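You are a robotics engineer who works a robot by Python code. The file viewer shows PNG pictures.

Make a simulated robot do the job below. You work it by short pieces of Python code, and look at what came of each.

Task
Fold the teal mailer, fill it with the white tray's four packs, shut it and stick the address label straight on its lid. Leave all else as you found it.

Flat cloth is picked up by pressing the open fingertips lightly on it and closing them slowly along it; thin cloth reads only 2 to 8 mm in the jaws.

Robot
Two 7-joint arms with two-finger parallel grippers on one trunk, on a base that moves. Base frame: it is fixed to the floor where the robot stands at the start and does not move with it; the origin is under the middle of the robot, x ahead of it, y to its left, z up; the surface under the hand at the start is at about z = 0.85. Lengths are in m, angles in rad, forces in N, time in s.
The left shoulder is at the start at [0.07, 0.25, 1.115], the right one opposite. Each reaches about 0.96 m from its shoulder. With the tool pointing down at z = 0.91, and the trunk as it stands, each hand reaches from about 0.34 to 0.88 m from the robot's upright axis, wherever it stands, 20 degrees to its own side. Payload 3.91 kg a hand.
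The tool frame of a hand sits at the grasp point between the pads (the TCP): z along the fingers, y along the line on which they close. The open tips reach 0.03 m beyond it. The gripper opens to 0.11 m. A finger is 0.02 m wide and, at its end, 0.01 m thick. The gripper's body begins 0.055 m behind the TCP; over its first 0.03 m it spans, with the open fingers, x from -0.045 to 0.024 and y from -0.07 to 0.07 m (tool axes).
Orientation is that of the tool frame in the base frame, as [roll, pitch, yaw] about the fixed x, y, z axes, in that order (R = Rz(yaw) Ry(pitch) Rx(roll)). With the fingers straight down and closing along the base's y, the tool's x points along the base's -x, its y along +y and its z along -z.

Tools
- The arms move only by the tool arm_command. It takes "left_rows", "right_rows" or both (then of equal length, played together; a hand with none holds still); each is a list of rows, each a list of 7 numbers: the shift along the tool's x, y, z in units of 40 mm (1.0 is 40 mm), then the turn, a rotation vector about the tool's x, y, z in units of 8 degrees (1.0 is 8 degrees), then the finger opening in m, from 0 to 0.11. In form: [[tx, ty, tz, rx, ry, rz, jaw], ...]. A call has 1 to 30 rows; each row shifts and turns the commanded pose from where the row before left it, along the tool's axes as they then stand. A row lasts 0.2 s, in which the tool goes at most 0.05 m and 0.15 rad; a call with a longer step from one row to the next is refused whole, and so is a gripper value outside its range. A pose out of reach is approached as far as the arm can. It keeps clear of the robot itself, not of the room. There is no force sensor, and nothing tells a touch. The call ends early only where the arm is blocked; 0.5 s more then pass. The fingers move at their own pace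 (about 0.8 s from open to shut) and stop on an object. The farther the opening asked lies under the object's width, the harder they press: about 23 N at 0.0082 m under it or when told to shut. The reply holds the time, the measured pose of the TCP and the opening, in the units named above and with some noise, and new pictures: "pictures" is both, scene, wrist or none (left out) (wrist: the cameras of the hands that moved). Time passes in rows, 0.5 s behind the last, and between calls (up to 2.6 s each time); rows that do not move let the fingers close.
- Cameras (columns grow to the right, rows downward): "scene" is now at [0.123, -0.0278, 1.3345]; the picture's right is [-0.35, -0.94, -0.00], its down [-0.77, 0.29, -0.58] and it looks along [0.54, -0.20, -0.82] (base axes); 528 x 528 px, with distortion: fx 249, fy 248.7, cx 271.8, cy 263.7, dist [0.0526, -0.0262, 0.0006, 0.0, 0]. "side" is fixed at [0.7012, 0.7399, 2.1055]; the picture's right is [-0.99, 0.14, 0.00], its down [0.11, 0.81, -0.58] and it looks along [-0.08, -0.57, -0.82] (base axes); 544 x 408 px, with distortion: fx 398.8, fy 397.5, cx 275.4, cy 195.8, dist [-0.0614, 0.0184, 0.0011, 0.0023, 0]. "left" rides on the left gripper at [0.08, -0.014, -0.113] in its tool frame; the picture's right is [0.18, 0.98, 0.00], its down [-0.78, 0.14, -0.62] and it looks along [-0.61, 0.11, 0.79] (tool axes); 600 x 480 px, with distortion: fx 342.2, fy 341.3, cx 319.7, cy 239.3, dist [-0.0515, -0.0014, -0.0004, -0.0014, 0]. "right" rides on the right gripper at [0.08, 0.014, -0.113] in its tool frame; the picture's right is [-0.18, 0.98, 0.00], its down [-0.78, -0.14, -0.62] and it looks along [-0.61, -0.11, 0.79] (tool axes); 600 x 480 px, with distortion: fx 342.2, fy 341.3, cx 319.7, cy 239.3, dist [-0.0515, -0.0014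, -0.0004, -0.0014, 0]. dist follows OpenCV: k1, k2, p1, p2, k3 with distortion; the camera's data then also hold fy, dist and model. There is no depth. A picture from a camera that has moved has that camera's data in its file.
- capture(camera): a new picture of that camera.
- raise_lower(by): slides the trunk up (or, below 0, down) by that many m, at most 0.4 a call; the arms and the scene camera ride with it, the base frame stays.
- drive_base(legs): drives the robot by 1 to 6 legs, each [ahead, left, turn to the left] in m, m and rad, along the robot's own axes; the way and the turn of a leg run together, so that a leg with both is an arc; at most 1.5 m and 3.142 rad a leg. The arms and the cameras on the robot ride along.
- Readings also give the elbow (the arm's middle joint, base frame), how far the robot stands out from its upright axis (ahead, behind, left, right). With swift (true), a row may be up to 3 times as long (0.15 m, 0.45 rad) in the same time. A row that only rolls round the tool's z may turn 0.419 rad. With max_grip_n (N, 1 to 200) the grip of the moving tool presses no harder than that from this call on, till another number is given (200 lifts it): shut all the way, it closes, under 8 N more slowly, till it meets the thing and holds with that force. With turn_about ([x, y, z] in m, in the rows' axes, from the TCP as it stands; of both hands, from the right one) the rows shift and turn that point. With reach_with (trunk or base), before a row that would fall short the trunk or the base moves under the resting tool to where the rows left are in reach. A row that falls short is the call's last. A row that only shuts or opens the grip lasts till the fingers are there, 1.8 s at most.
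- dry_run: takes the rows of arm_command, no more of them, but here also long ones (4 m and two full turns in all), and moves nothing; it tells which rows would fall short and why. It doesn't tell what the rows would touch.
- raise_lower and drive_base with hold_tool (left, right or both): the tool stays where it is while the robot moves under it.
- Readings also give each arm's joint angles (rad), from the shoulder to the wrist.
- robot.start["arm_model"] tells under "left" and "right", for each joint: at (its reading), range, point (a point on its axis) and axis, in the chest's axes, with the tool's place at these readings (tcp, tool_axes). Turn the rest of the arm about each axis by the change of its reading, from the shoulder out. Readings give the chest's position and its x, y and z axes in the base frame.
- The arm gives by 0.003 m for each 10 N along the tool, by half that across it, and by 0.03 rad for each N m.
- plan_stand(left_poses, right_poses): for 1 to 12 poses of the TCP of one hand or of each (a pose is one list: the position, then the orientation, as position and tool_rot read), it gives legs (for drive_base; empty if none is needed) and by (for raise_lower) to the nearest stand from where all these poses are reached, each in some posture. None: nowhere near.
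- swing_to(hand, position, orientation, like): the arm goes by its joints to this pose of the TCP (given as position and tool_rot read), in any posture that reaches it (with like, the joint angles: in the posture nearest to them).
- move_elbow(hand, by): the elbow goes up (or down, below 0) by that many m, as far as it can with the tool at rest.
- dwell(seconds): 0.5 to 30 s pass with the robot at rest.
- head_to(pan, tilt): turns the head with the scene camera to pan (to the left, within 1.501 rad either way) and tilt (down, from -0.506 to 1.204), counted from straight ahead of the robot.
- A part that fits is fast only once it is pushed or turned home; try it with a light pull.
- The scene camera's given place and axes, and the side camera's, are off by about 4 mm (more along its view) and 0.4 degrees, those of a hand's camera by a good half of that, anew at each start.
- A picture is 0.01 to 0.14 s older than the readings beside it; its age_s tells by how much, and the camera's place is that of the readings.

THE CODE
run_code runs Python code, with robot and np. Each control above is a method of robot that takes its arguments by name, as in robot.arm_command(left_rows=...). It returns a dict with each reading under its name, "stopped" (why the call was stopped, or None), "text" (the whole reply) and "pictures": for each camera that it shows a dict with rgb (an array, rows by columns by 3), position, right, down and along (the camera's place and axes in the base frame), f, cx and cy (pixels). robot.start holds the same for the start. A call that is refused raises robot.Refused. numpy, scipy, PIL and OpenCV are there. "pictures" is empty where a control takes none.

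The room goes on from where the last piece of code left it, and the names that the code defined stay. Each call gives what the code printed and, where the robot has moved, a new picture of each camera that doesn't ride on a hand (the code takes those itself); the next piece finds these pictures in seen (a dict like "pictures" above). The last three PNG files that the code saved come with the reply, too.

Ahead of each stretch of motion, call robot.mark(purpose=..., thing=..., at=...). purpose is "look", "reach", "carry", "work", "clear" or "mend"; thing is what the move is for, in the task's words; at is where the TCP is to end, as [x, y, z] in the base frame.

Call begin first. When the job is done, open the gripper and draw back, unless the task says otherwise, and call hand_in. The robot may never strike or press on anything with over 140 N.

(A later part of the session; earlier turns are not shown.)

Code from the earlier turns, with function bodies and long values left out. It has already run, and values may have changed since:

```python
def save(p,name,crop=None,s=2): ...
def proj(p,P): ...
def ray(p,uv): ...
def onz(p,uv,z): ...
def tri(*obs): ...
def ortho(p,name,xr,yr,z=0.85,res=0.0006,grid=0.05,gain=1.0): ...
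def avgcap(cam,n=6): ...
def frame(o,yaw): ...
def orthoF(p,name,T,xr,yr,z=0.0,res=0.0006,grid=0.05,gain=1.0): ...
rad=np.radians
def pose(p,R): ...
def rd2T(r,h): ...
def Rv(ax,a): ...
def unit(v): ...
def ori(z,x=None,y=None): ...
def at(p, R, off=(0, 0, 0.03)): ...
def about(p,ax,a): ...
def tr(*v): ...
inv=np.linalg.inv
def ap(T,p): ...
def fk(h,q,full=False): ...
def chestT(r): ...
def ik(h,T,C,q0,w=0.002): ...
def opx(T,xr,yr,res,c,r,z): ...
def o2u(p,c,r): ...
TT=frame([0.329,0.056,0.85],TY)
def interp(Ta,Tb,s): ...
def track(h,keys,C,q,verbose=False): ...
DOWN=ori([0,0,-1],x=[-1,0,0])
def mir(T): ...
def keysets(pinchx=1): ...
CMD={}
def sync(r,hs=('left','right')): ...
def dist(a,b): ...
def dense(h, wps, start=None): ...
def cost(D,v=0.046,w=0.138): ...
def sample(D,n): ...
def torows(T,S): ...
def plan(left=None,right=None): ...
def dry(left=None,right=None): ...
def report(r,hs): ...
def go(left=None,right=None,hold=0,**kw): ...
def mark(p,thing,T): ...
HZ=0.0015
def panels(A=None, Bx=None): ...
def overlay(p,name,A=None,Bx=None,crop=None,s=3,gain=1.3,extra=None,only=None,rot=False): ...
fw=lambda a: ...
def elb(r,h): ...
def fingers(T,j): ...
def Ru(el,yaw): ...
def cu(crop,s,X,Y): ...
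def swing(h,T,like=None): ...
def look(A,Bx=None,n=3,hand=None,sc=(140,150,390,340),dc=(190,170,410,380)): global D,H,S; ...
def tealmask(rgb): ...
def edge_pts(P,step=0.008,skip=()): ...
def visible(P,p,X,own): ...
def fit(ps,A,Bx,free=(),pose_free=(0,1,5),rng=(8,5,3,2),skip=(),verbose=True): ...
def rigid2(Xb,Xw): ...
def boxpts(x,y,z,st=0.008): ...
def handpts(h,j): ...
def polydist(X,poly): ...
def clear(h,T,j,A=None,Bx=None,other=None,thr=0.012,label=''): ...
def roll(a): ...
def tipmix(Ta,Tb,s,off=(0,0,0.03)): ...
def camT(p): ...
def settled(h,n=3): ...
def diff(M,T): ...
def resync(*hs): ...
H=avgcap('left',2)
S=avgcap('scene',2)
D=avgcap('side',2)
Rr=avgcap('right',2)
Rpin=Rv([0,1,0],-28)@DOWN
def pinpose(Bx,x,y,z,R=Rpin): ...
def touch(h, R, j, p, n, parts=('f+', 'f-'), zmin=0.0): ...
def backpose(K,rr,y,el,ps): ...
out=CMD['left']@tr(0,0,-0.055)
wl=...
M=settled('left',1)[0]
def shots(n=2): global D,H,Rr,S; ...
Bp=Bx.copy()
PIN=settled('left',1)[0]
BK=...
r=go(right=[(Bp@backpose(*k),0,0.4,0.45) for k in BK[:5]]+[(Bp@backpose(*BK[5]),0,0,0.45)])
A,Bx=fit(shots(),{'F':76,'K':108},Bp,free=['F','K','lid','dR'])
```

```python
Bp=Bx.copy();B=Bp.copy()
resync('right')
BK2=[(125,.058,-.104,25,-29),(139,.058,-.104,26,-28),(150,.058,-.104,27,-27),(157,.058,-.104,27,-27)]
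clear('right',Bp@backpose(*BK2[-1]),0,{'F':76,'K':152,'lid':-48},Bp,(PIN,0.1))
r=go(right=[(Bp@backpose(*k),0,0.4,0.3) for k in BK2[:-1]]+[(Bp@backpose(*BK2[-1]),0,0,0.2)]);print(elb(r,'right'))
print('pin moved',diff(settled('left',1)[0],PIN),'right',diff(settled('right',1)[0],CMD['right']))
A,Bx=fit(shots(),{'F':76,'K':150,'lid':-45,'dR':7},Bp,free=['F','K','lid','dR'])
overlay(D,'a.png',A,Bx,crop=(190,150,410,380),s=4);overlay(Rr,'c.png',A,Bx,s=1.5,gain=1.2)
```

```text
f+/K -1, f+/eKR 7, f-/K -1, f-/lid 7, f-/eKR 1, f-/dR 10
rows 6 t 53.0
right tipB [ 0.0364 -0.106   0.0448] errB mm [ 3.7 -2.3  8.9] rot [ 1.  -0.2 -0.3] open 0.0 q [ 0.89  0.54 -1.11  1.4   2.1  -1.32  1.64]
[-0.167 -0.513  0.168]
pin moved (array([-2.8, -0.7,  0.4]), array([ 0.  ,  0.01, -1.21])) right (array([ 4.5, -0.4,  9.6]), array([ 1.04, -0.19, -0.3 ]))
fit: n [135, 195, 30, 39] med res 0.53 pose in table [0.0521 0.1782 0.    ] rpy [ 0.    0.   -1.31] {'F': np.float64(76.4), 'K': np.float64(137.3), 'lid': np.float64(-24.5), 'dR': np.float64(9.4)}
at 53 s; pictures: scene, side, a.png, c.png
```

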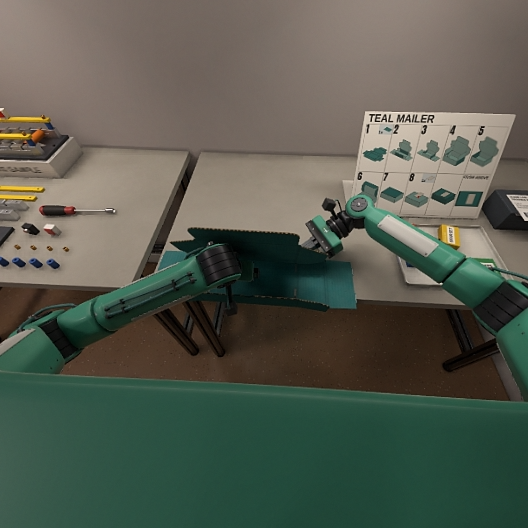

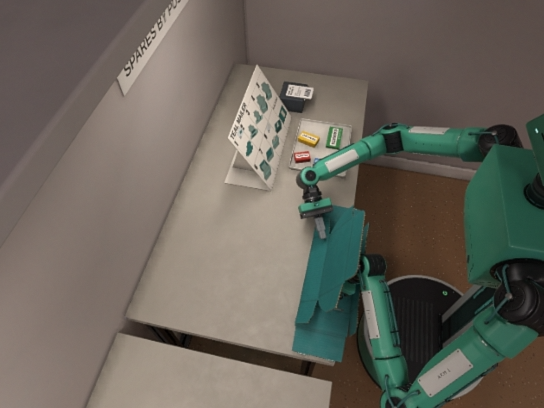

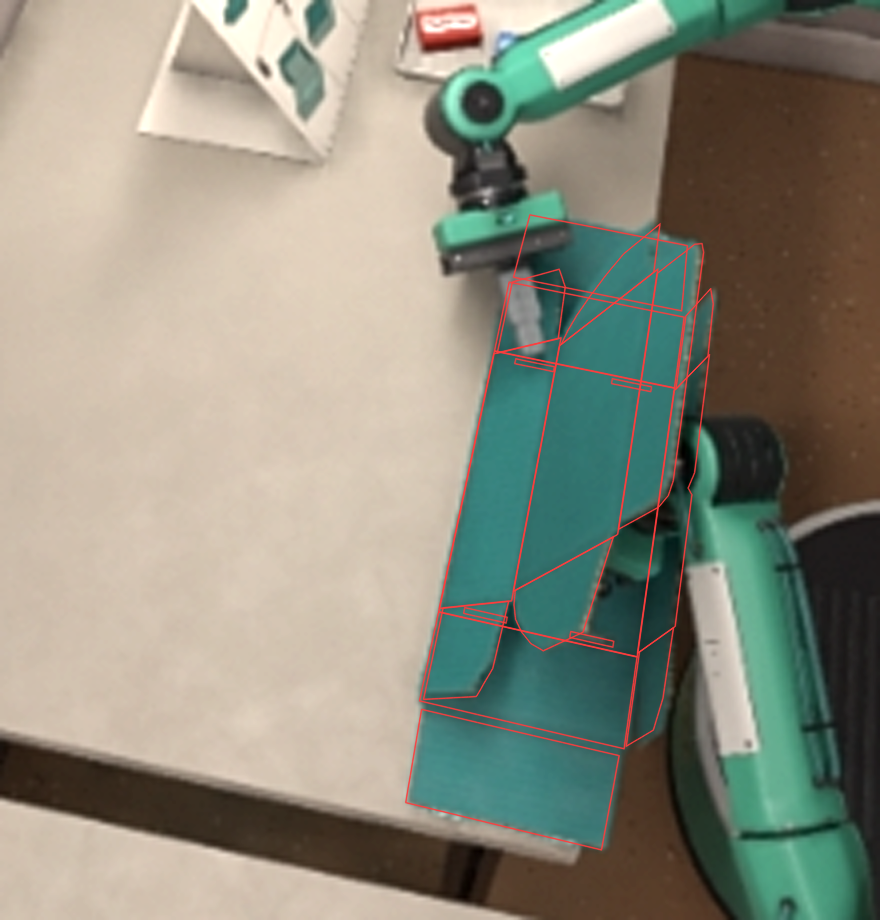

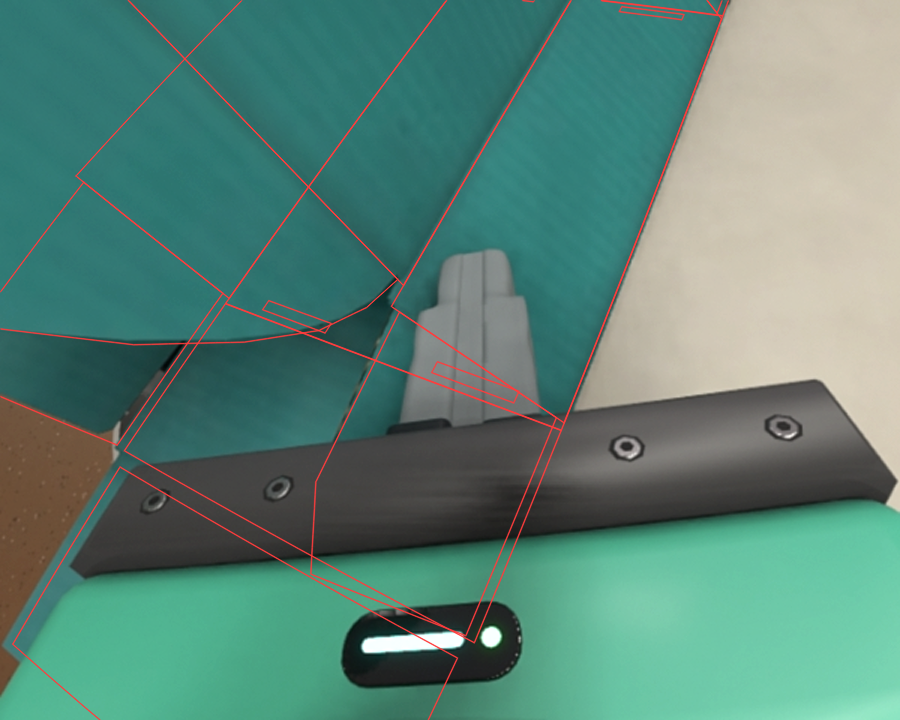

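```python
Bp=Bx.copy();B=Bp.copy()
M=settled('right',1)[0]
print('now',ap(inv(B),ap(M,[0,0,.03])),'model 137',ap(backpose(137.3,.058,-.104,27,-27),[0,0,.03]),'model 152',ap(backpose(152,.058,-.104,27,-27),[0,0,.03]))
T=tr(*(B[:3,:3]@np.array([-0.005,0,-0.014])))@CMD['right']
r=go(right=[(T,0,0,0.15)])
M2=settled('right',1)[0]
print('pin moved',diff(settled('left',1)[0],PIN),'right err',diff(M2,CMD['right']),'moved',diff(M2,M))
A,Bx=fit(shots(),{'F':76,'K':147,'lid':-38,'dR':7},Bp,free=['F','K','lid','dR'])
overlay(D,'a.png',A,Bx,crop=(190,150,410,380),s=4);overlay(Rr,'c.png',A,Bx,s=1.5,gain=1.2)
```

```text
now [ 0.0462 -0.1016  0.0453] model 137 [ 0.047  -0.104   0.0502] model 152 [ 0.0357 -0.104   0.0398]
rows 4 t 54.5
right tipB [ 0.0409 -0.1035  0.0393] errB mm [ 4.2 -2.3 16.9] rot [ 1.9  0.2 -0.2] open 0.0 q [ 0.87  0.54 -1.1   1.39  2.11 -1.32  1.61]
pin moved (array([-2.5, -0.9,  1.2]), array([ 0.07, -0.25, -1.26])) right err (array([ 4.5, -2.2, 17. ]), array([ 1.98,  0.21, -0.24])) moved (array([-4.9, -2. , -6.4]), array([0.95, 0.32, 0.05]))
fit: n [133, 189, 27, 24] med res 0.46 pose in table [0.0521 0.1783 0.    ] rpy [ 0.    0.   -1.21] {'F': np.float64(76.2), 'K': np.float64(147.2), 'lid': np.float64(-43.4), 'dR': np.float64(9.4)}
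at 55 s; pictures: scene, side, a.png, c.png
```

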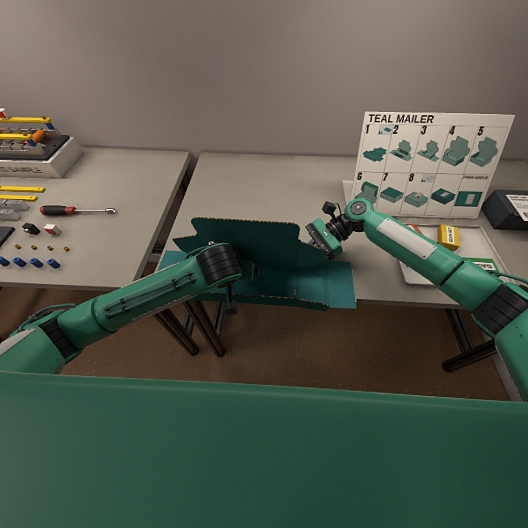

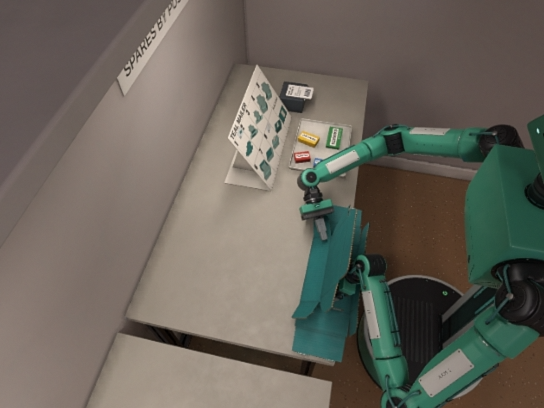

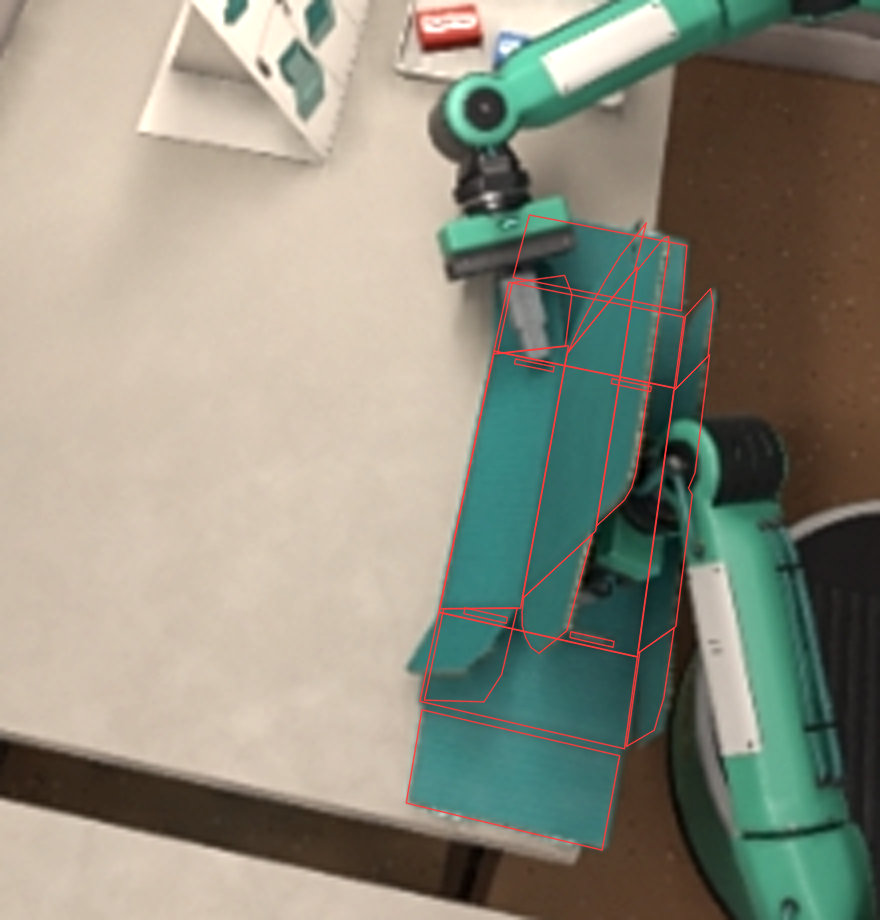

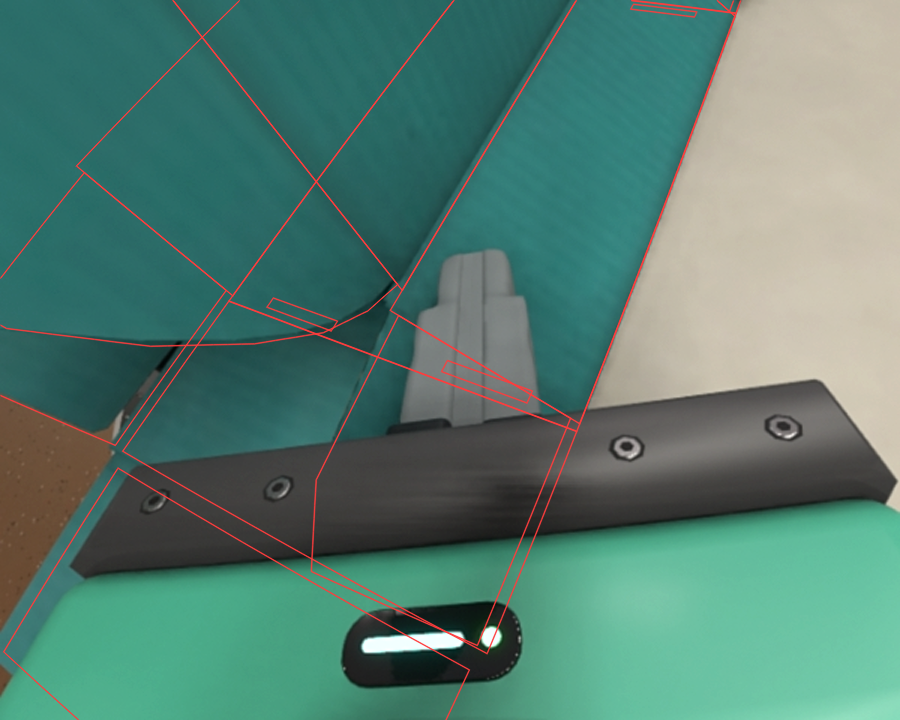

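```python
Bp=Bx.copy();B=Bp.copy()
back=[(140,.058,-.104,26,-28),(120,.058,-.104,25,-29),(100,.056,-.104,24,-28),(80,.052,-.106,26,-24)]
E0=Bp@at([0.125,-0.135,0.035],Ru(32,-12))
mark('clear','teal mailer back wall',E0)
for l in(0,-20): clear('right',E0,0,{'F':76,'K':78,'lid':l},Bp)
r=go(right=[(Bp@backpose(*k),0,0.4,0.5) for k in back]+[(E0,0,0,0.5)])
print('pin moved',diff(settled('left',1)[0],PIN),'right err',diff(settled('right',1)[0],CMD['right']))
A,Bx=fit(shots(),{'F':76,'K':78,'lid':-15,'dR':7},Bp,free=['F','K','lid','dR','eKL','eKR'])
overlay(D,'a.png',A,Bx,crop=(190,150,410,380),s=4);overlay(Rr,'c.png',A,Bx,s=1.5,gain=1.2)
```

```text
cam/dR 8
rows 7 t 57.3
right tipB [ 0.1235 -0.136   0.034 ] errB mm [-1.2 -1.  -1. ] rot [-0.1  0.3  0.4] open 0.0 q [ 0.93  0.57 -1.11  1.32  2.03 -1.17  1.77]
pin moved (array([-3.6, -1.2,  2.9]), array([ 0.  ,  0.46, -0.74])) right err (array([-0.2, -0.7, -0.3]), array([0.08, 0.28, 0.58]))
fit: n [204, 282, 28, 37] med res 0.35 pose in table [0.0524 0.1774 0.    ] rpy [ 0.    0.   -1.05] {'F': np.float64(75.5), 'K': np.float64(67.7), 'lid': np.float64(-17.1), 'dR': np.float64(9.9), 'eKL': np.float64(-8.1), 'eKR': np.float64(-0.7)}
at 57 s; pictures: scene, side, a.png, c.png
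```

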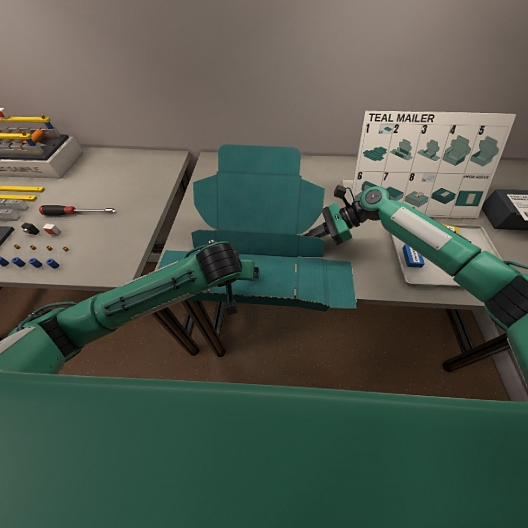

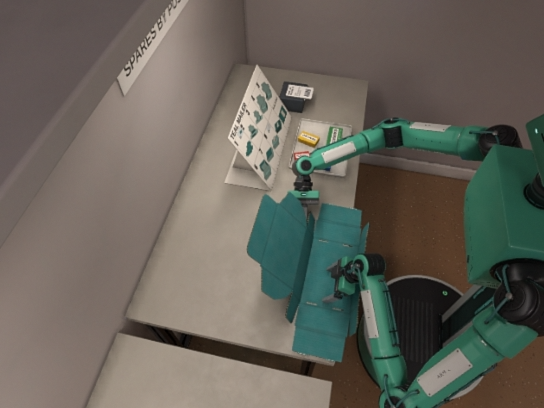

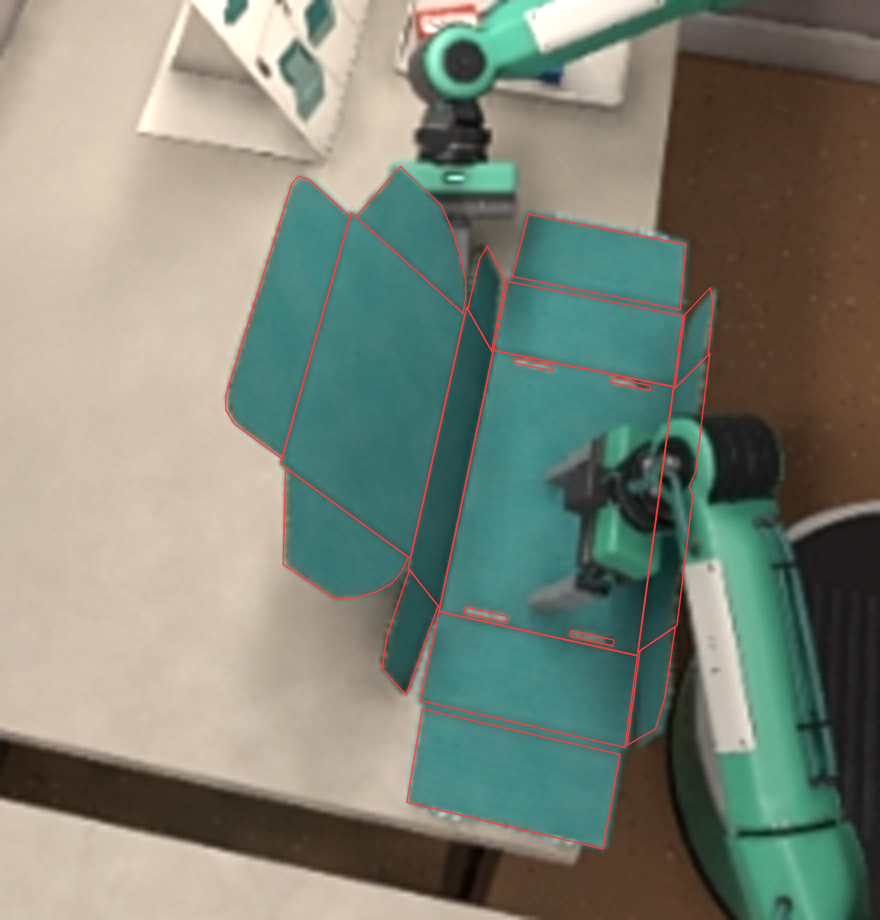

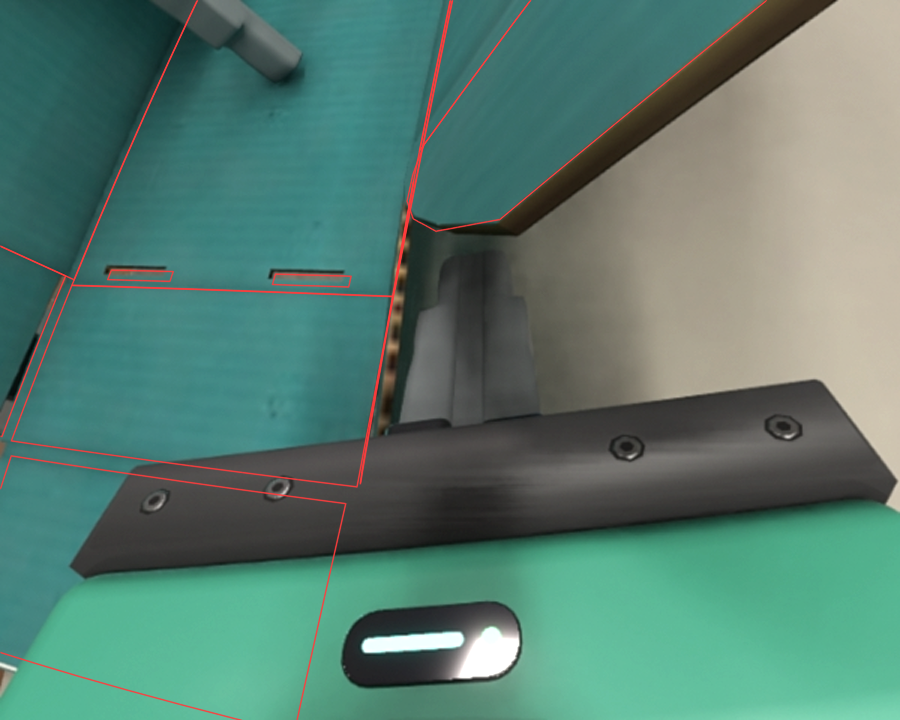

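```python
Bp=Bx.copy();B=Bp.copy();A0=dict(A)
def inpoly(X,poly):
    c=poly.mean(0);vt=np.linalg.svd(poly-c)[2];a=(poly-c)@vt[:2].T;y=(X-c)@vt[:2].T;b=np.roll(a,-1,0);e=b-a
    return (((a[:,1]>y[:,None,1])!=(b[:,1]>y[:,None,1]))&(y[:,None,0]<e[:,0]*(y[:,None,1]-a[:,1])/(e[:,1]+1e-15)+a[:,0])).sum(1)%2==1
def touchP(h,R,j,A,Bx,name,xy,gap=0,parts=('f+','f-')):
    # fingers touch the outer face of a panel, tip centre over the flat coordinate xy
    P,TS=panels(A,Bx);W=TS[name];p=ap(W,[xy[0],xy[1],0]);n=W[:3,2]
    T=at(p,Bx[:3,:3]@R);X=ap(T,np.concatenate([handpts(h,j)[k] for k in parts]));m=inpoly(X,P[name])
    return tr(*(-n*(((X[m]-p)@n).max()+gap)))@T
def Rs(el,ps,s):
    R=Ru(el,ps);return R if s<0 else mir(pose([0,0,0],R))[:3,:3]
def earpath(h,w,specs,A,Bx,other,chk=True):
    s=1 if h=='left' else -1;n='e'+w+('L' if s>0 else 'R');sx=1 if w=='K' else -1;out=[]
    for phi,lean,el,ps,rho,rr in specs:
        a=dict(A);a[n]=phi;a[w]=A[w]+lean
        T=touchP(h,Rs(el,ps,s),0,a,Bx,n,(sx*(.081+rr),s*(.122+rho)));out.append(T)
        if chk: clear(h,T,0,a,Bx,other,thr=0.008,label='%s %d %s'%(n,phi,np.round(ap(inv(Bx),ap(T,[0,0,.03])),3)))
    return out
PINc=(settled('left',1)[0],0.1)
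specK=[(0,0,35,-12,.05,.028),(25,4,38,-8,.055,.026),(50,5,40,-2,.058,.024),(75,3,42,5,.058,.024),(100,-1,45,12,.058,.024),(125,-4,47,20,.058,.024),(145,-6,48,25,.058,.026),(160,-7,48,28,.058,.028)]
EK=earpath('right','K',specK,A0,Bp,PINc)
A1=dict(A0,eKR=75)
specF=[(0,0,48,28,.055,.026),(25,4,48,26,.058,.024),(50,5,50,22,.058,.024),(75,3,52,18,.058,.024),(100,-1,54,12,.058,.024),(125,-4,56,4,.058,.024),(145,-6,58,-3,.058,.026),(160,-7,58,-8,.058,.028)]
EF=earpath('right','F',specF,A1,Bp,PINc)
mid=[Bp@at([0.01,-0.20,0.04],Ru(46,16)),Bp@at([-0.06,-0.232,0.035],Ru(47,24)),Bp@at([-0.118,-0.215,0.028],Ru(48,28))]
dry(right=[(T,) for T in EK+EK[-2:2:-1]+mid+EF]);
```

```text
eKR 0 [ 0.111 -0.172  0.02 ] f-/eKR 0
eKR 25 [ 0.08  -0.178  0.029] f+/eKR 8, f-/eKR 0
eKR 50 [ 0.054 -0.17   0.035] f+/eKR 6, f-/eKR 0
eKR 75 [ 0.039 -0.148  0.042] f+/eKR 3, f-/eKR -0
eKR 100 [ 0.037 -0.12   0.047] f+/eKR 0, f-/eKR -0
eKR 125 [ 0.045 -0.096  0.046] f+/eKR -0, f-/eKR 2
eKR 145 [ 0.057 -0.08   0.044] f+/eKR 0, f-/eKR 4
eKR 160 [ 0.07  -0.071  0.04 ] f+/eKR -0, f-/eKR 6
eFR 0 [-0.103 -0.177  0.023] f+/eFR -0
eFR 25 [-0.074 -0.181  0.027] f+/eFR -0, f-/eFR 6
eFR 50 [-0.049 -0.169  0.031] f+/eFR 0, f-/eFR 3
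eFR 75 [-0.033 -0.147  0.036] f+/eFR 1, f-/eFR 0
eFR 100 [-0.03  -0.124  0.04 ] f+/eFR 4, f-/eFR 0
eFR 125 [-0.037 -0.099  0.042] f+/eFR 6, f-/eFR 0
eFR 145 [-0.049 -0.082  0.041] f+/eFR 7, f-/eFR 0
eFR 160 [-0.063 -0.072  0.039] f-/eFR 0
dry n=22: every row is in reach
at 57 s; pictures: scene, side
```

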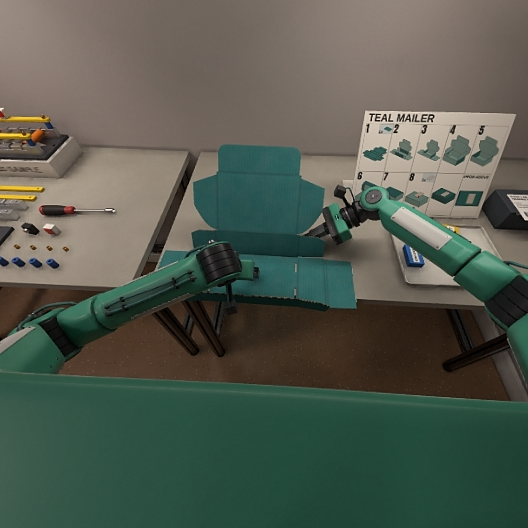

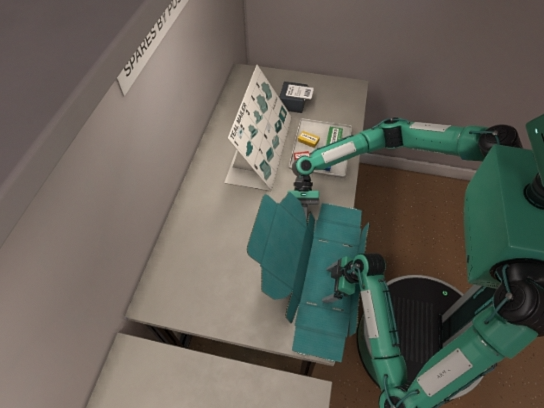

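```python
specK[-1]=(155,-7,48,27,.058,.027);specF[-1]=(155,-7,58,-6,.058,.027)
EK=earpath('right','K',specK,A0,Bp,PINc,False);EF=earpath('right','F',specF,A1,Bp,PINc,False)
mark('work','teal mailer right back ear',EK[-1])
r=go(right=[(T,0,0.4,0.5) for T in EK[:-1]]+[(EK[-1],0,0,0.4)])
print('right err',diff(settled('right',1)[0],CMD['right']))
A,Bx=fit(shots(),dict(A0,K=61,eKR=150),Bp,free=['F','K','lid','dR','eKR'])
overlay(S,'a.png',A,Bx,crop=(200,160,400,330),s=5);overlay(Rr,'c.png',A,Bx,s=1.5,gain=1.2)
```

```text
rows 11 t 60.1
right tipB [ 0.0615 -0.0737  0.0387] errB mm [-3.9 -0.4 -2.3] rot [-0.1  0.2  0.4] open 0.0 q [ 0.58  0.45 -0.82  1.91  0.86 -1.22  3.02]
right err (array([-1.7, -1. , -0.1]), array([-0.25,  0.17,  0.52]))
fit: n [201, 248, 37, 27] med res 0.33 pose in table [0.0521 0.1776 0.    ] rpy [ 0.    0.   -1.07] {'F': np.float64(76.4), 'K': np.float64(63.1), 'lid': np.float64(-15.1), 'dR': np.float64(8.9), 'eKR': np.float64(153.9)}
at 60 s; pictures: scene, side, a.png, c.png
```

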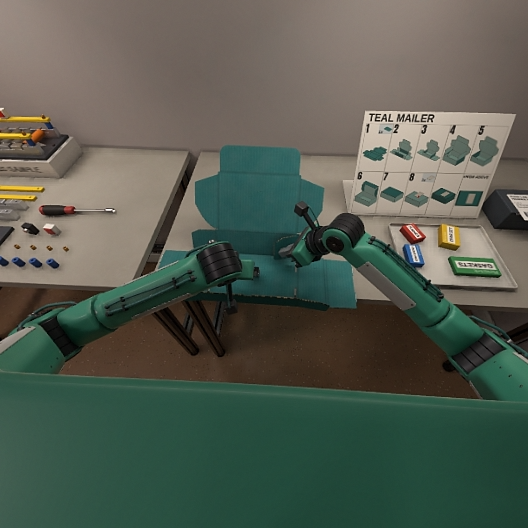

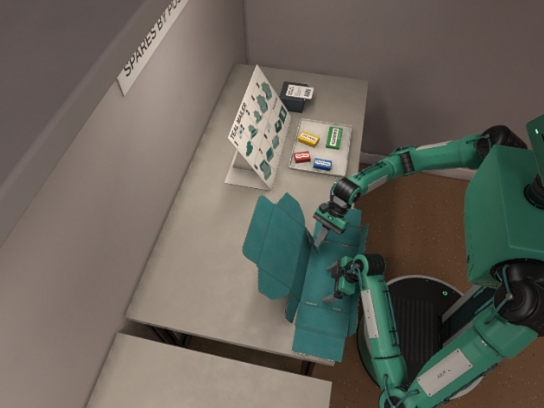

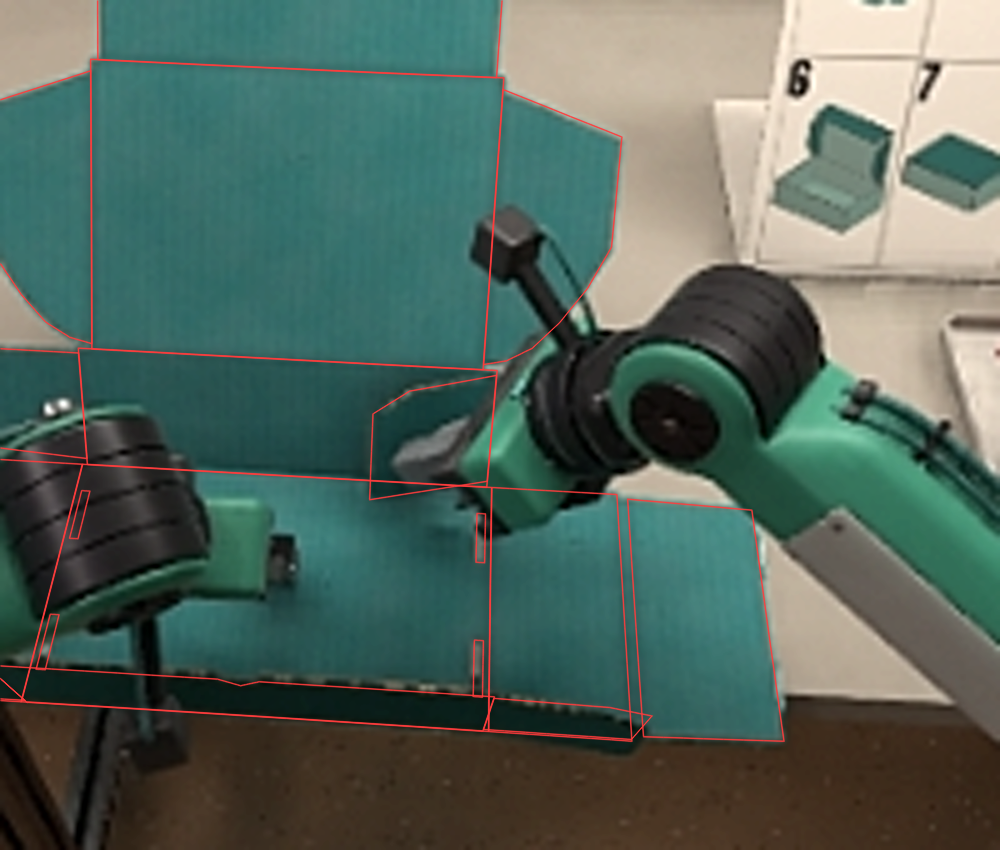

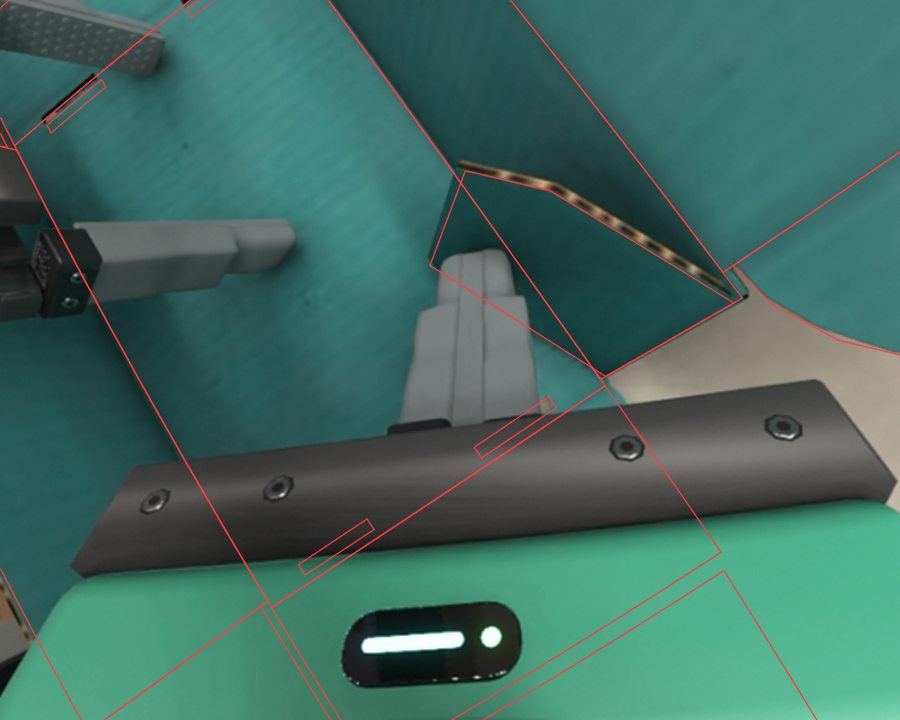

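```python
def rollpose(h,A,Bx,th,be,p,chi,rA,rho,xm,cam=1,wfix=None,gam=None):
    # right-side geometry, mirrored for the left. finger A backs the outer wall, finger B presses the inner wall
    a={'oR':th,'iR':be};P,TS=panels(a,np.eye(4));I4=np.eye(4)
    d=np.array([np.cos(rad(p))*np.cos(rad(chi)),np.cos(rad(p))*np.sin(rad(chi)),-np.sin(rad(p))]) if np.isscalar(p) else unit(p)
    pA=ap(TS['oR'],[0,-.125-rA,0]);nA=TS['oR'][:3,2];pB=ap(TS['iR'],[0,-.2062-rho,0]);nB=TS['iR'][:3,2]
    gA=gB=0.01
    for it in range(12):
        qA=pA-nA*gA;qB=pB-nB*gB;dl=qB-qA;dl[0]=-(dl[1:]@d[1:])/d[0]
        w=max(np.linalg.norm(dl)-0.01,0);cdir=unit(dl)
        if wfix is not None: w=wfix;cdir=unit(np.array(gam)-d*(np.array(gam)@d))
        R=ori(d,y=cdir*cam);fa,fb=('f-','f+') if cam>0 else('f+','f-')
        ctr=qA+cdir*(w/2+0.005);ctr[0]=xm;T=at(ctr,R);hp=handpts('right',w)
        XA=ap(T,np.concatenate([hp[fa],hp[fb]]) if wfix is not None else hp[fa]);XB=ap(T,hp[fb])
        m=inpoly(XA,P['oR']);gA+=0.8*((XA[m]-pA)@nA).max()
        if wfix is None: m=inpoly(XB,P['iR']);gB+=0.8*((XB[m]-pB)@nB).max()
    if h=='left': T=mir(T)
    return Bx@T,w
def sidepath(h,A,Bx,specs,cam,other,chk=True):
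    n='L' if h=='left' else 'R';out=[]
    for sp in specs:
        T,w=rollpose(h,A,Bx,*sp[:7],cam,*sp[7:]);out.append((T,w))
        a=dict(A);a['o'+n]=sp[0];a['i'+n]=sp[1]
        if sp[0]>70: a['eF'+n]=a['eK'+n]=90
        if sp[1]>100: a['F']=a['K']=86
        if chk: clear(h,T,w,a,Bx,other,thr=0.008,label='th %d be %d w %.3f %s'%(sp[0],sp[1],w,np.round(ap(inv(Bx),ap(T,[0,0,.03])),3)))
    return out
UP=(0,0,1)
specS=[(0,0,15,12,.062,0,-.060,0,UP),(15,0,15,12,.062,0,-.057,0,UP),(35,0,18,12,.062,0,-.05,0,UP),(60,0,22,12,.06,0,-.045,0.005,UP),(78,0,25,12,.058,0,-.04,0.03,UP),
 (90,0,27,12,.056,.05,-.035),(90,25,31,14,.058,.052,-.03),(90,50,37,15,.06,.054,-.03),(90,75,45,15,.06,.055,-.028),(90,100,54,12,.056,.055,-.025),(90,125,64,8,.046,.055,-.02),(90,145,72,4,.036,.055,-.015),(90,162,76,0,.028,.055,-.012)]
A2=dict(A0,eKR=75,eFR=75)
C=chestT(r)
for cam in(1,-1):
    W=sidepath('right',A2,Bp,specS,cam,PINc)
    print('tool x start/end',np.round(Bp[:3,:3].T@W[0][0][:3,0],2),np.round(Bp[:3,:3].T@W[-1][0][:3,0],2))
    track('right',[(str(i),T) for i,(T,w) in enumerate(W) if i%2==0],C,np.array([0.7,0.5,-1.3,2.2,0.3,-1.4,2.5 if cam>0 else 0]),True)
```

```text
th 0 be 0 w 0.000 [-0.06  -0.187 -0.02 ] f+/oR -0, f+/iR 4, f+/table 7
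th 15 be 0 w 0.000 [-0.057 -0.192 -0.004] f+/oR -0, f+/iR 4, f+/table 5, f-/table 6
th 35 be 0 w 0.000 [-0.05  -0.191  0.02 ] f+/oR -1, f+/iR 3
th 60 be 0 w 0.005 [-0.045 -0.172  0.05 ] f+/oR -0, f+/iR -1, f-/oR 7
th 78 be 0 w 0.030 [-0.04  -0.147  0.074] f+/iR -1, f-/oR -0, f-/iR 6
th 90 be 0 w 0.075 [-0.035 -0.136  0.095] f+/iR 0, f-/eFR 3, f-/oR 0
th 90 be 25 w 0.079 [-0.03  -0.125  0.097] f+/iR 0, f-/eFR 3, f-/oR -0
th 90 be 50 w 0.078 [-0.03  -0.112  0.093] f+/iR 0, f-/eFR 3, f-/oR 0
th 90 be 75 w 0.073 [-0.028 -0.103  0.083] f+/iR 0, f-/eFR 3, f-/oR 0
th 90 be 100 w 0.065 [-0.025 -0.1    0.068] f+/iR 0, f-/eFR 3, f-/oR 0
th 90 be 125 w 0.053 [-0.02  -0.101  0.051] f+/iR 0, f-/eFR 3, f-/oR 0, f-/iR 8, body/OTHER 27
th 90 be 145 w 0.041 [-0.015 -0.107  0.038] f+/iR 0, f-/eFR 3, f-/oR 0, f-/iR 7
th 90 be 162 w 0.030 [-0.012 -0.113  0.029] f+/iR -0, f-/eFR 3, f-/eKR 6, f-/oR 0, f-/iR 6
tool x start/end [-0.21  0.98  0.  ] [-0.96 -0.18 -0.24]
0          err 0.0001 q [-0.03  0.67 -1.03  2.17 -0.96 -0.97  2.97] elbowB [-0.44 -0.55  0.06]
2          err 0.0000 q [-0.01  0.67 -0.96  2.29 -0.76 -1.02  2.78] elbowB [-0.43 -0.55  0.06]
4          err 0.0000 q [ 0.08  0.47 -0.91  2.38 -0.48 -1.27  2.44] elbowB [-0.39 -0.49  0.02]
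6          err 0.0000 q [ 0.23  0.39 -0.92  2.39 -0.3  -1.46  2.17] elbowB [-0.34 -0.46  0.02]
8          err 0.0000 q [ 0.46  0.36 -1.    2.32  0.01 -1.71  1.69] elbowB [-0.26 -0.44  0.05]
10         err 0.0000 q [ 0.66  0.34 -1.06  2.15  0.4  -1.88  1.34] elbowB [-0.19 -0.43  0.09]
12         err 0.0000 q [ 0.78  0.37 -1.12  2.01  0.68 -1.87  1.11] elbowB [-0.16 -0.45  0.12]
th 0 be 0 w 0.000 [-0.06  -0.187 -0.02 ] f-/oR -0, f-/iR 4, f-/table 7
th 15 be 0 w 0.000 [-0.057 -0.192 -0.004] f+/table 6, f-/oR -0, f-/iR 4, f-/table 5
th 35 be 0 w 0.000 [-0.05  -0.191  0.02 ] f-/oR -1, f-/iR 3
th 60 be 0 w 0.005 [-0.045 -0.172  0.05 ] f+/oR 7, f-/oR -0, f-/iR -1
th 78 be 0 w 0.030 [-0.04  -0.147  0.074] f+/oR -0, f+/iR 6, f-/iR -1
th 90 be 0 w 0.075 [-0.035 -0.136  0.095] f+/eFR 3, f+/oR 0, f-/iR 0
th 90 be 25 w 0.079 [-0.03  -0.125  0.097] f+/eFR 3, f+/oR -0, f-/iR 0
th 90 be 50 w 0.078 [-0.03  -0.112  0.093] f+/eFR 3, f+/oR 0, f-/iR 0
th 90 be 75 w 0.073 [-0.028 -0.103  0.083] f+/eFR 3, f+/oR 0, f-/iR 0
th 90 be 100 w 0.065 [-0.025 -0.1    0.068] f+/eFR 3, f+/oR 0, f-/iR 0
th 90 be 125 w 0.053 [-0.02  -0.101  0.051] f+/eFR 3, f+/oR 0, f+/iR 8, f-/iR 0, body/OTHER 27
th 90 be 145 w 0.041 [-0.015 -0.107  0.038] f+/eFR 3, f+/oR 0, f+/iR 7, f-/iR 0
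th 90 be 162 w 0.030 [-0.012 -0.113  0.029] f+/eFR 3, f+/eKR 6, f+/oR 0, f+/iR 6, f-/iR -0
tool x start/end [ 0.21 -0.98  0.  ] [0.96 0.18 0.24]
0          err 0.0000 q [ 0.45  0.77 -1.59  2.17 -0.9  -1.29  0.1 ] elbowB [-0.31 -0.58  0.11]
2          err 0.0000 q [ 0.5   0.8  -1.54  2.29 -0.73 -1.31 -0.02] elbowB [-0.29 -0.59  0.13]
4          err 0.0000 q [ 0.6   0.66 -1.44  2.38 -0.42 -1.49 -0.24] elbowB [-0.25 -0.55  0.11]
6          err 0.0000 q [ 0.73  0.59 -1.41  2.39 -0.17 -1.58 -0.46] elbowB [-0.21 -0.52  0.13]
8          err 0.0000 q [ 0.96  0.52 -1.48  2.32  0.24 -1.64 -0.94] elbowB [-0.14 -0.5   0.18]
10         err 0.0000 q [ 1.14  0.46 -1.54  2.15  0.7  -1.62 -1.38] elbowB [-0.1  -0.48  0.23]
12         err 0.0000 q [ 1.21  0.46 -1.58  2.01  0.96 -1.56 -1.74] elbowB [-0.09 -0.48  0.26]
at 60 s; pictures: none, as the robot has not moved
```

```python
ROLL=[0]
def Rs(el,ps,s):
    R=Ru(el,ps)@Rv([0,0,1],ROLL[0]);return R if s<0 else mir(pose([0,0,0],R))[:3,:3]
Bp=Bx.copy();B=Bp.copy()
rel=[]
for sp,ro in(((130,-4,48,22,.058,.025),-6),((105,-1,47,18,.058,.024),-12),((80,0,47,18,.06,.024),-18)):
    ROLL[0]=ro;rel+=earpath('right','K',[sp],A0,Bp,PINc,False)
ROLL[0]=-28
mid=[Bp@at([0.005,-0.20,0.04],Rs(47,18,-1)),Bp@at([-0.06,-0.232,0.035],Rs(48,22,-1)),Bp@at([-0.125,-0.212,0.028],Rs(48,25,-1))]
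specF=[(-8,0,48,25,.055,.026),(20,3,48,24,.058,.024),(50,4,50,21,.058,.024),(75,2,52,18,.058,.024),(100,-1,54,12,.058,.024),(125,-3,56,4,.058,.024),(143,-4,58,-2,.058,.026),(154,-5,58,-6,.058,.027)]
EF=earpath('right','F',specF,A1,Bp,PINc)
wl=[(T,0,0.4,0.7) for T in rel]+[(T,0,0.45,0.8) for T in mid]+[(T,0,0.4,0.5) for T in EF[:-1]]+[(EF[-1],0,0,0.4)]
for T,j in plan(right=wl)['right'][4:12]: clear('right',T,0,dict(A1,eFR=-8),Bp,PINc,thr=0.008)
dry(right=wl)
mark('work','teal mailer right front ear',EF[-1])
r=go(right=wl)
A,Bx=fit(shots(),dict(A0,F=72,eKR=75,eFR=150),Bp,free=['F','K','lid','dR','eKR','eFR'])
overlay(S,'a.png',A,Bx,crop=(200,160,400,330),s=5);overlay(Rr,'c.png',A,Bx,s=1.5,gain=1.2)
```

```text
eFR -8 [-0.111 -0.174  0.021] f+/eFR 0
eFR 20 [-0.078 -0.181  0.027] f+/eFR -0
eFR 50 [-0.05  -0.17   0.032] f+/eFR 0, f-/eFR 7
eFR 75 [-0.035 -0.149  0.036] f+/eFR 0, f-/eFR 3
eFR 100 [-0.031 -0.122  0.04 ] f+/eFR -0, f-/eFR 0
eFR 125 [-0.036 -0.099  0.041] f+/eFR 3, f-/eFR -0
eFR 143 [-0.046 -0.084  0.041] f+/eFR 5, f-/eFR -0
eFR 154 [-0.055 -0.076  0.039] f+/eFR 6, f-/eFR -0
 
 
 
 
 
 f+/eFR 7
 f+/eFR -1
 f+/eFR 7, f-/eFR -1
dry n=20: every row is in reach
rows 20 t 64.7
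right tipB [-0.0555 -0.0786  0.037 ] errB mm [-0.8 -2.8 -2.4] rot [-0.1 -0.   0.3] open 0.0 q [ 0.64  0.51 -0.93  2.04  1.14 -1.45  2.16]
fit: n [181, 249, 28, 31] med res 0.27 pose in table [0.0532 0.1775 0.    ] rpy [ 0.   0.  -0.8] {'F': np.float64(71.3), 'K': np.float64(63.7), 'lid': np.float64(-16.5), 'dR': np.float64(8.2), 'eKR': np.float64(78.6), 'eFR': np.float64(155.3)}
at 65 s; pictures: scene, side, a.png, c.png
```

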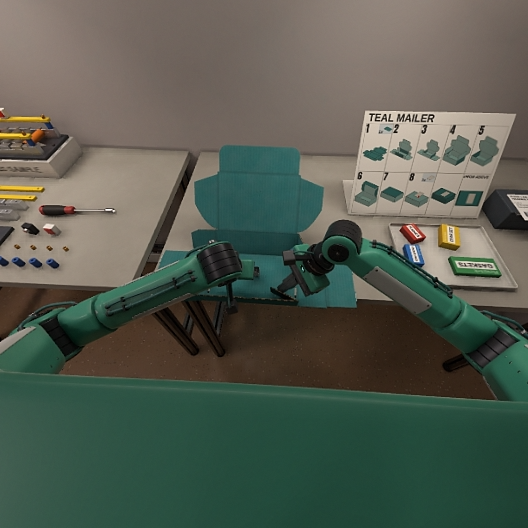

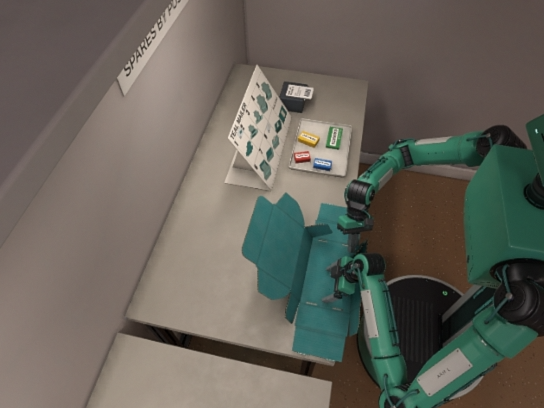

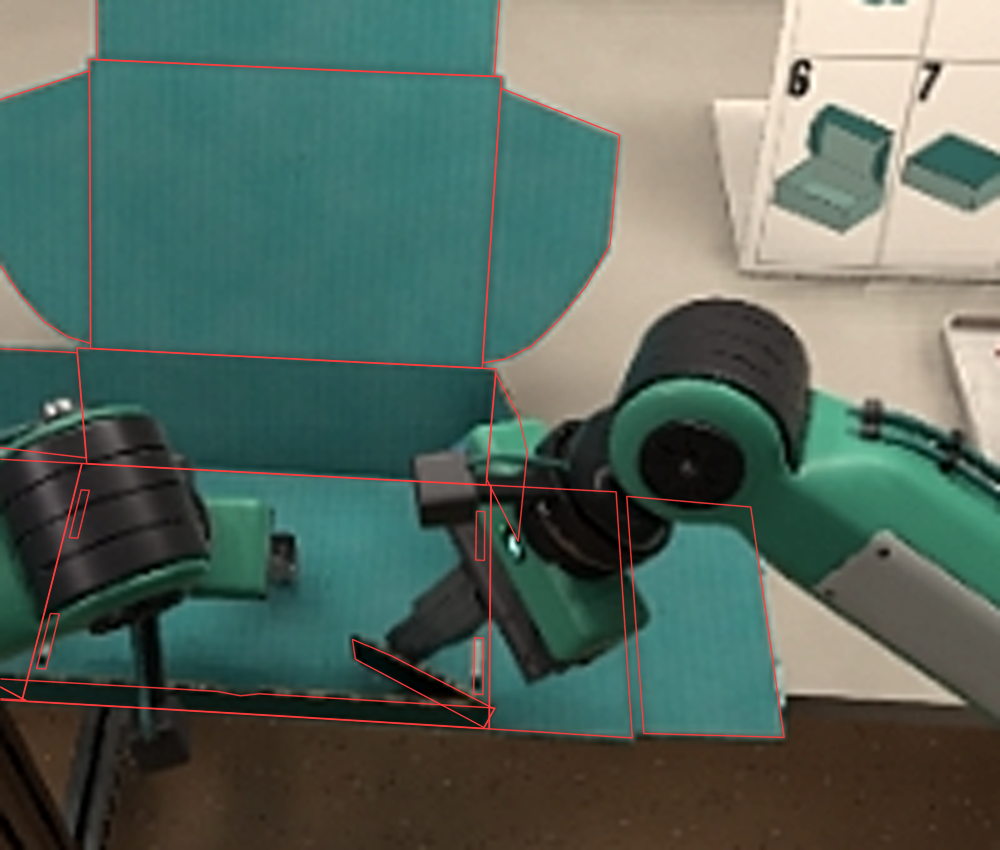

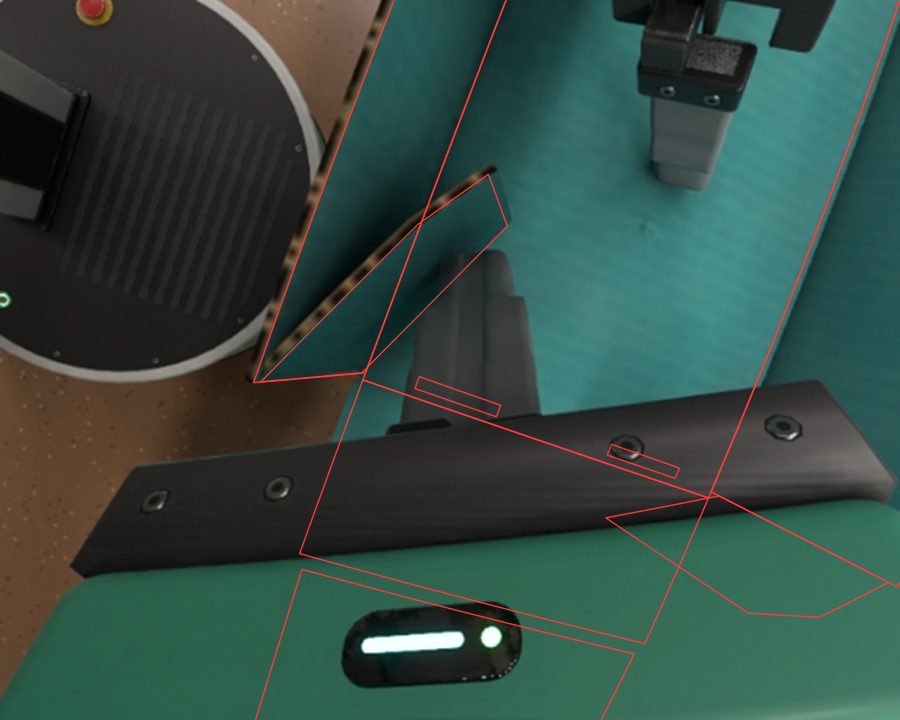

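```python
print('pin err',diff(settled('left',1)[0],CMD['left']))
Bp=Bx.copy();B=Bp.copy()
A2=dict(A0,K=64,F=72,eKR=79,eFR=79)
rel=earpath('right','F',[(130,-3,56,4,.058,.025),(105,-2,54,14,.058,.024),(80,-2,52,24,.06,.024)],A1,Bp,PINc,False)
G1=(0,0.45,0.9);G2=(0,0.2,1)
specS=[(0,0,20,6,.052,0,-.061,0,G1),(15,0,20,6,.052,0,-.059,0,G1),(35,0,20,8,.054,0,-.05,0,G2),(60,0,22,10,.056,0,-.045,0.004,UP),(78,0,25,12,.056,0,-.04,0.03,UP),(89,4,27,12,.056,.05,-.035)]
WS=sidepath('right',A2,Bp,specS,1,PINc)
T0=WS[0][0];Bt=lambda *v:tr(*(Bp[:3,:3]@np.array(v)))
app=[(tipmix(rel[-1],Bt(-0.04,-0.004,0.05)@T0,0.45),0,0.45),(Bt(-0.05,0,0.035)@T0,0,0.45),(Bt(-0.045,0,-0.006)@T0,0,0.45,0.7),(Bt(0,0,-0.004)@T0,0,0,0.5)]
wl=[(T,0,0.4,0.7) for T in rel]+app
for T,j in plan(right=wl)['right'][4:]: clear('right',T,0,A2,Bp,PINc,thr=0.008,label=np.round(ap(inv(Bp),ap(T,[0,0,.03])),3))
dry(right=wl+[(T,w) for T,w in WS]);
```

```text
pin err (array([-2.7, -2.3,  6.4]), array([-0.04, -0.28, -0.16]))
th 0 be 0 w 0.000 [-0.061 -0.175 -0.025] f+/oR -0, f+/table 5, f-/table 8
th 15 be 0 w 0.000 [-0.059 -0.181 -0.01 ] f+/oR -0, f+/table 4, f-/table 6
th 35 be 0 w 0.000 [-0.05  -0.185  0.013] f+/oR -0, f+/iR 7, f-/table 4
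th 60 be 0 w 0.004 [-0.045 -0.171  0.046] f+/oR -0, f+/iR -0, f-/oR 7
th 78 be 0 w 0.030 [-0.04  -0.147  0.072] f+/iR -1, f-/oR -0, f-/iR 7
th 89 be 4 w 0.075 [-0.035 -0.136  0.095] f+/iR 0, f-/eFR 4, f-/oR -0
[-0.039 -0.146  0.039] f+/eFR 2, f-/eFR 4
[-0.046 -0.15   0.037] f+/eFR 7
[-0.053 -0.154  0.035] 
[-0.06  -0.157  0.033] 
[-0.068 -0.161  0.03 ] 
[-0.076 -0.164  0.026] 
[-0.085 -0.167  0.022] 
[-0.094 -0.17   0.017] 
[-0.102 -0.172  0.011] 
[-0.109 -0.175 -0.008] 
[-0.094 -0.175 -0.029] 
[-0.072 -0.175 -0.029] f+/oR 7
[-0.061 -0.175 -0.029] f+/oR 3, f+/table 5, f-/table 8
dry n=23: every row is in reach
at 65 s; pictures: scene, side
```

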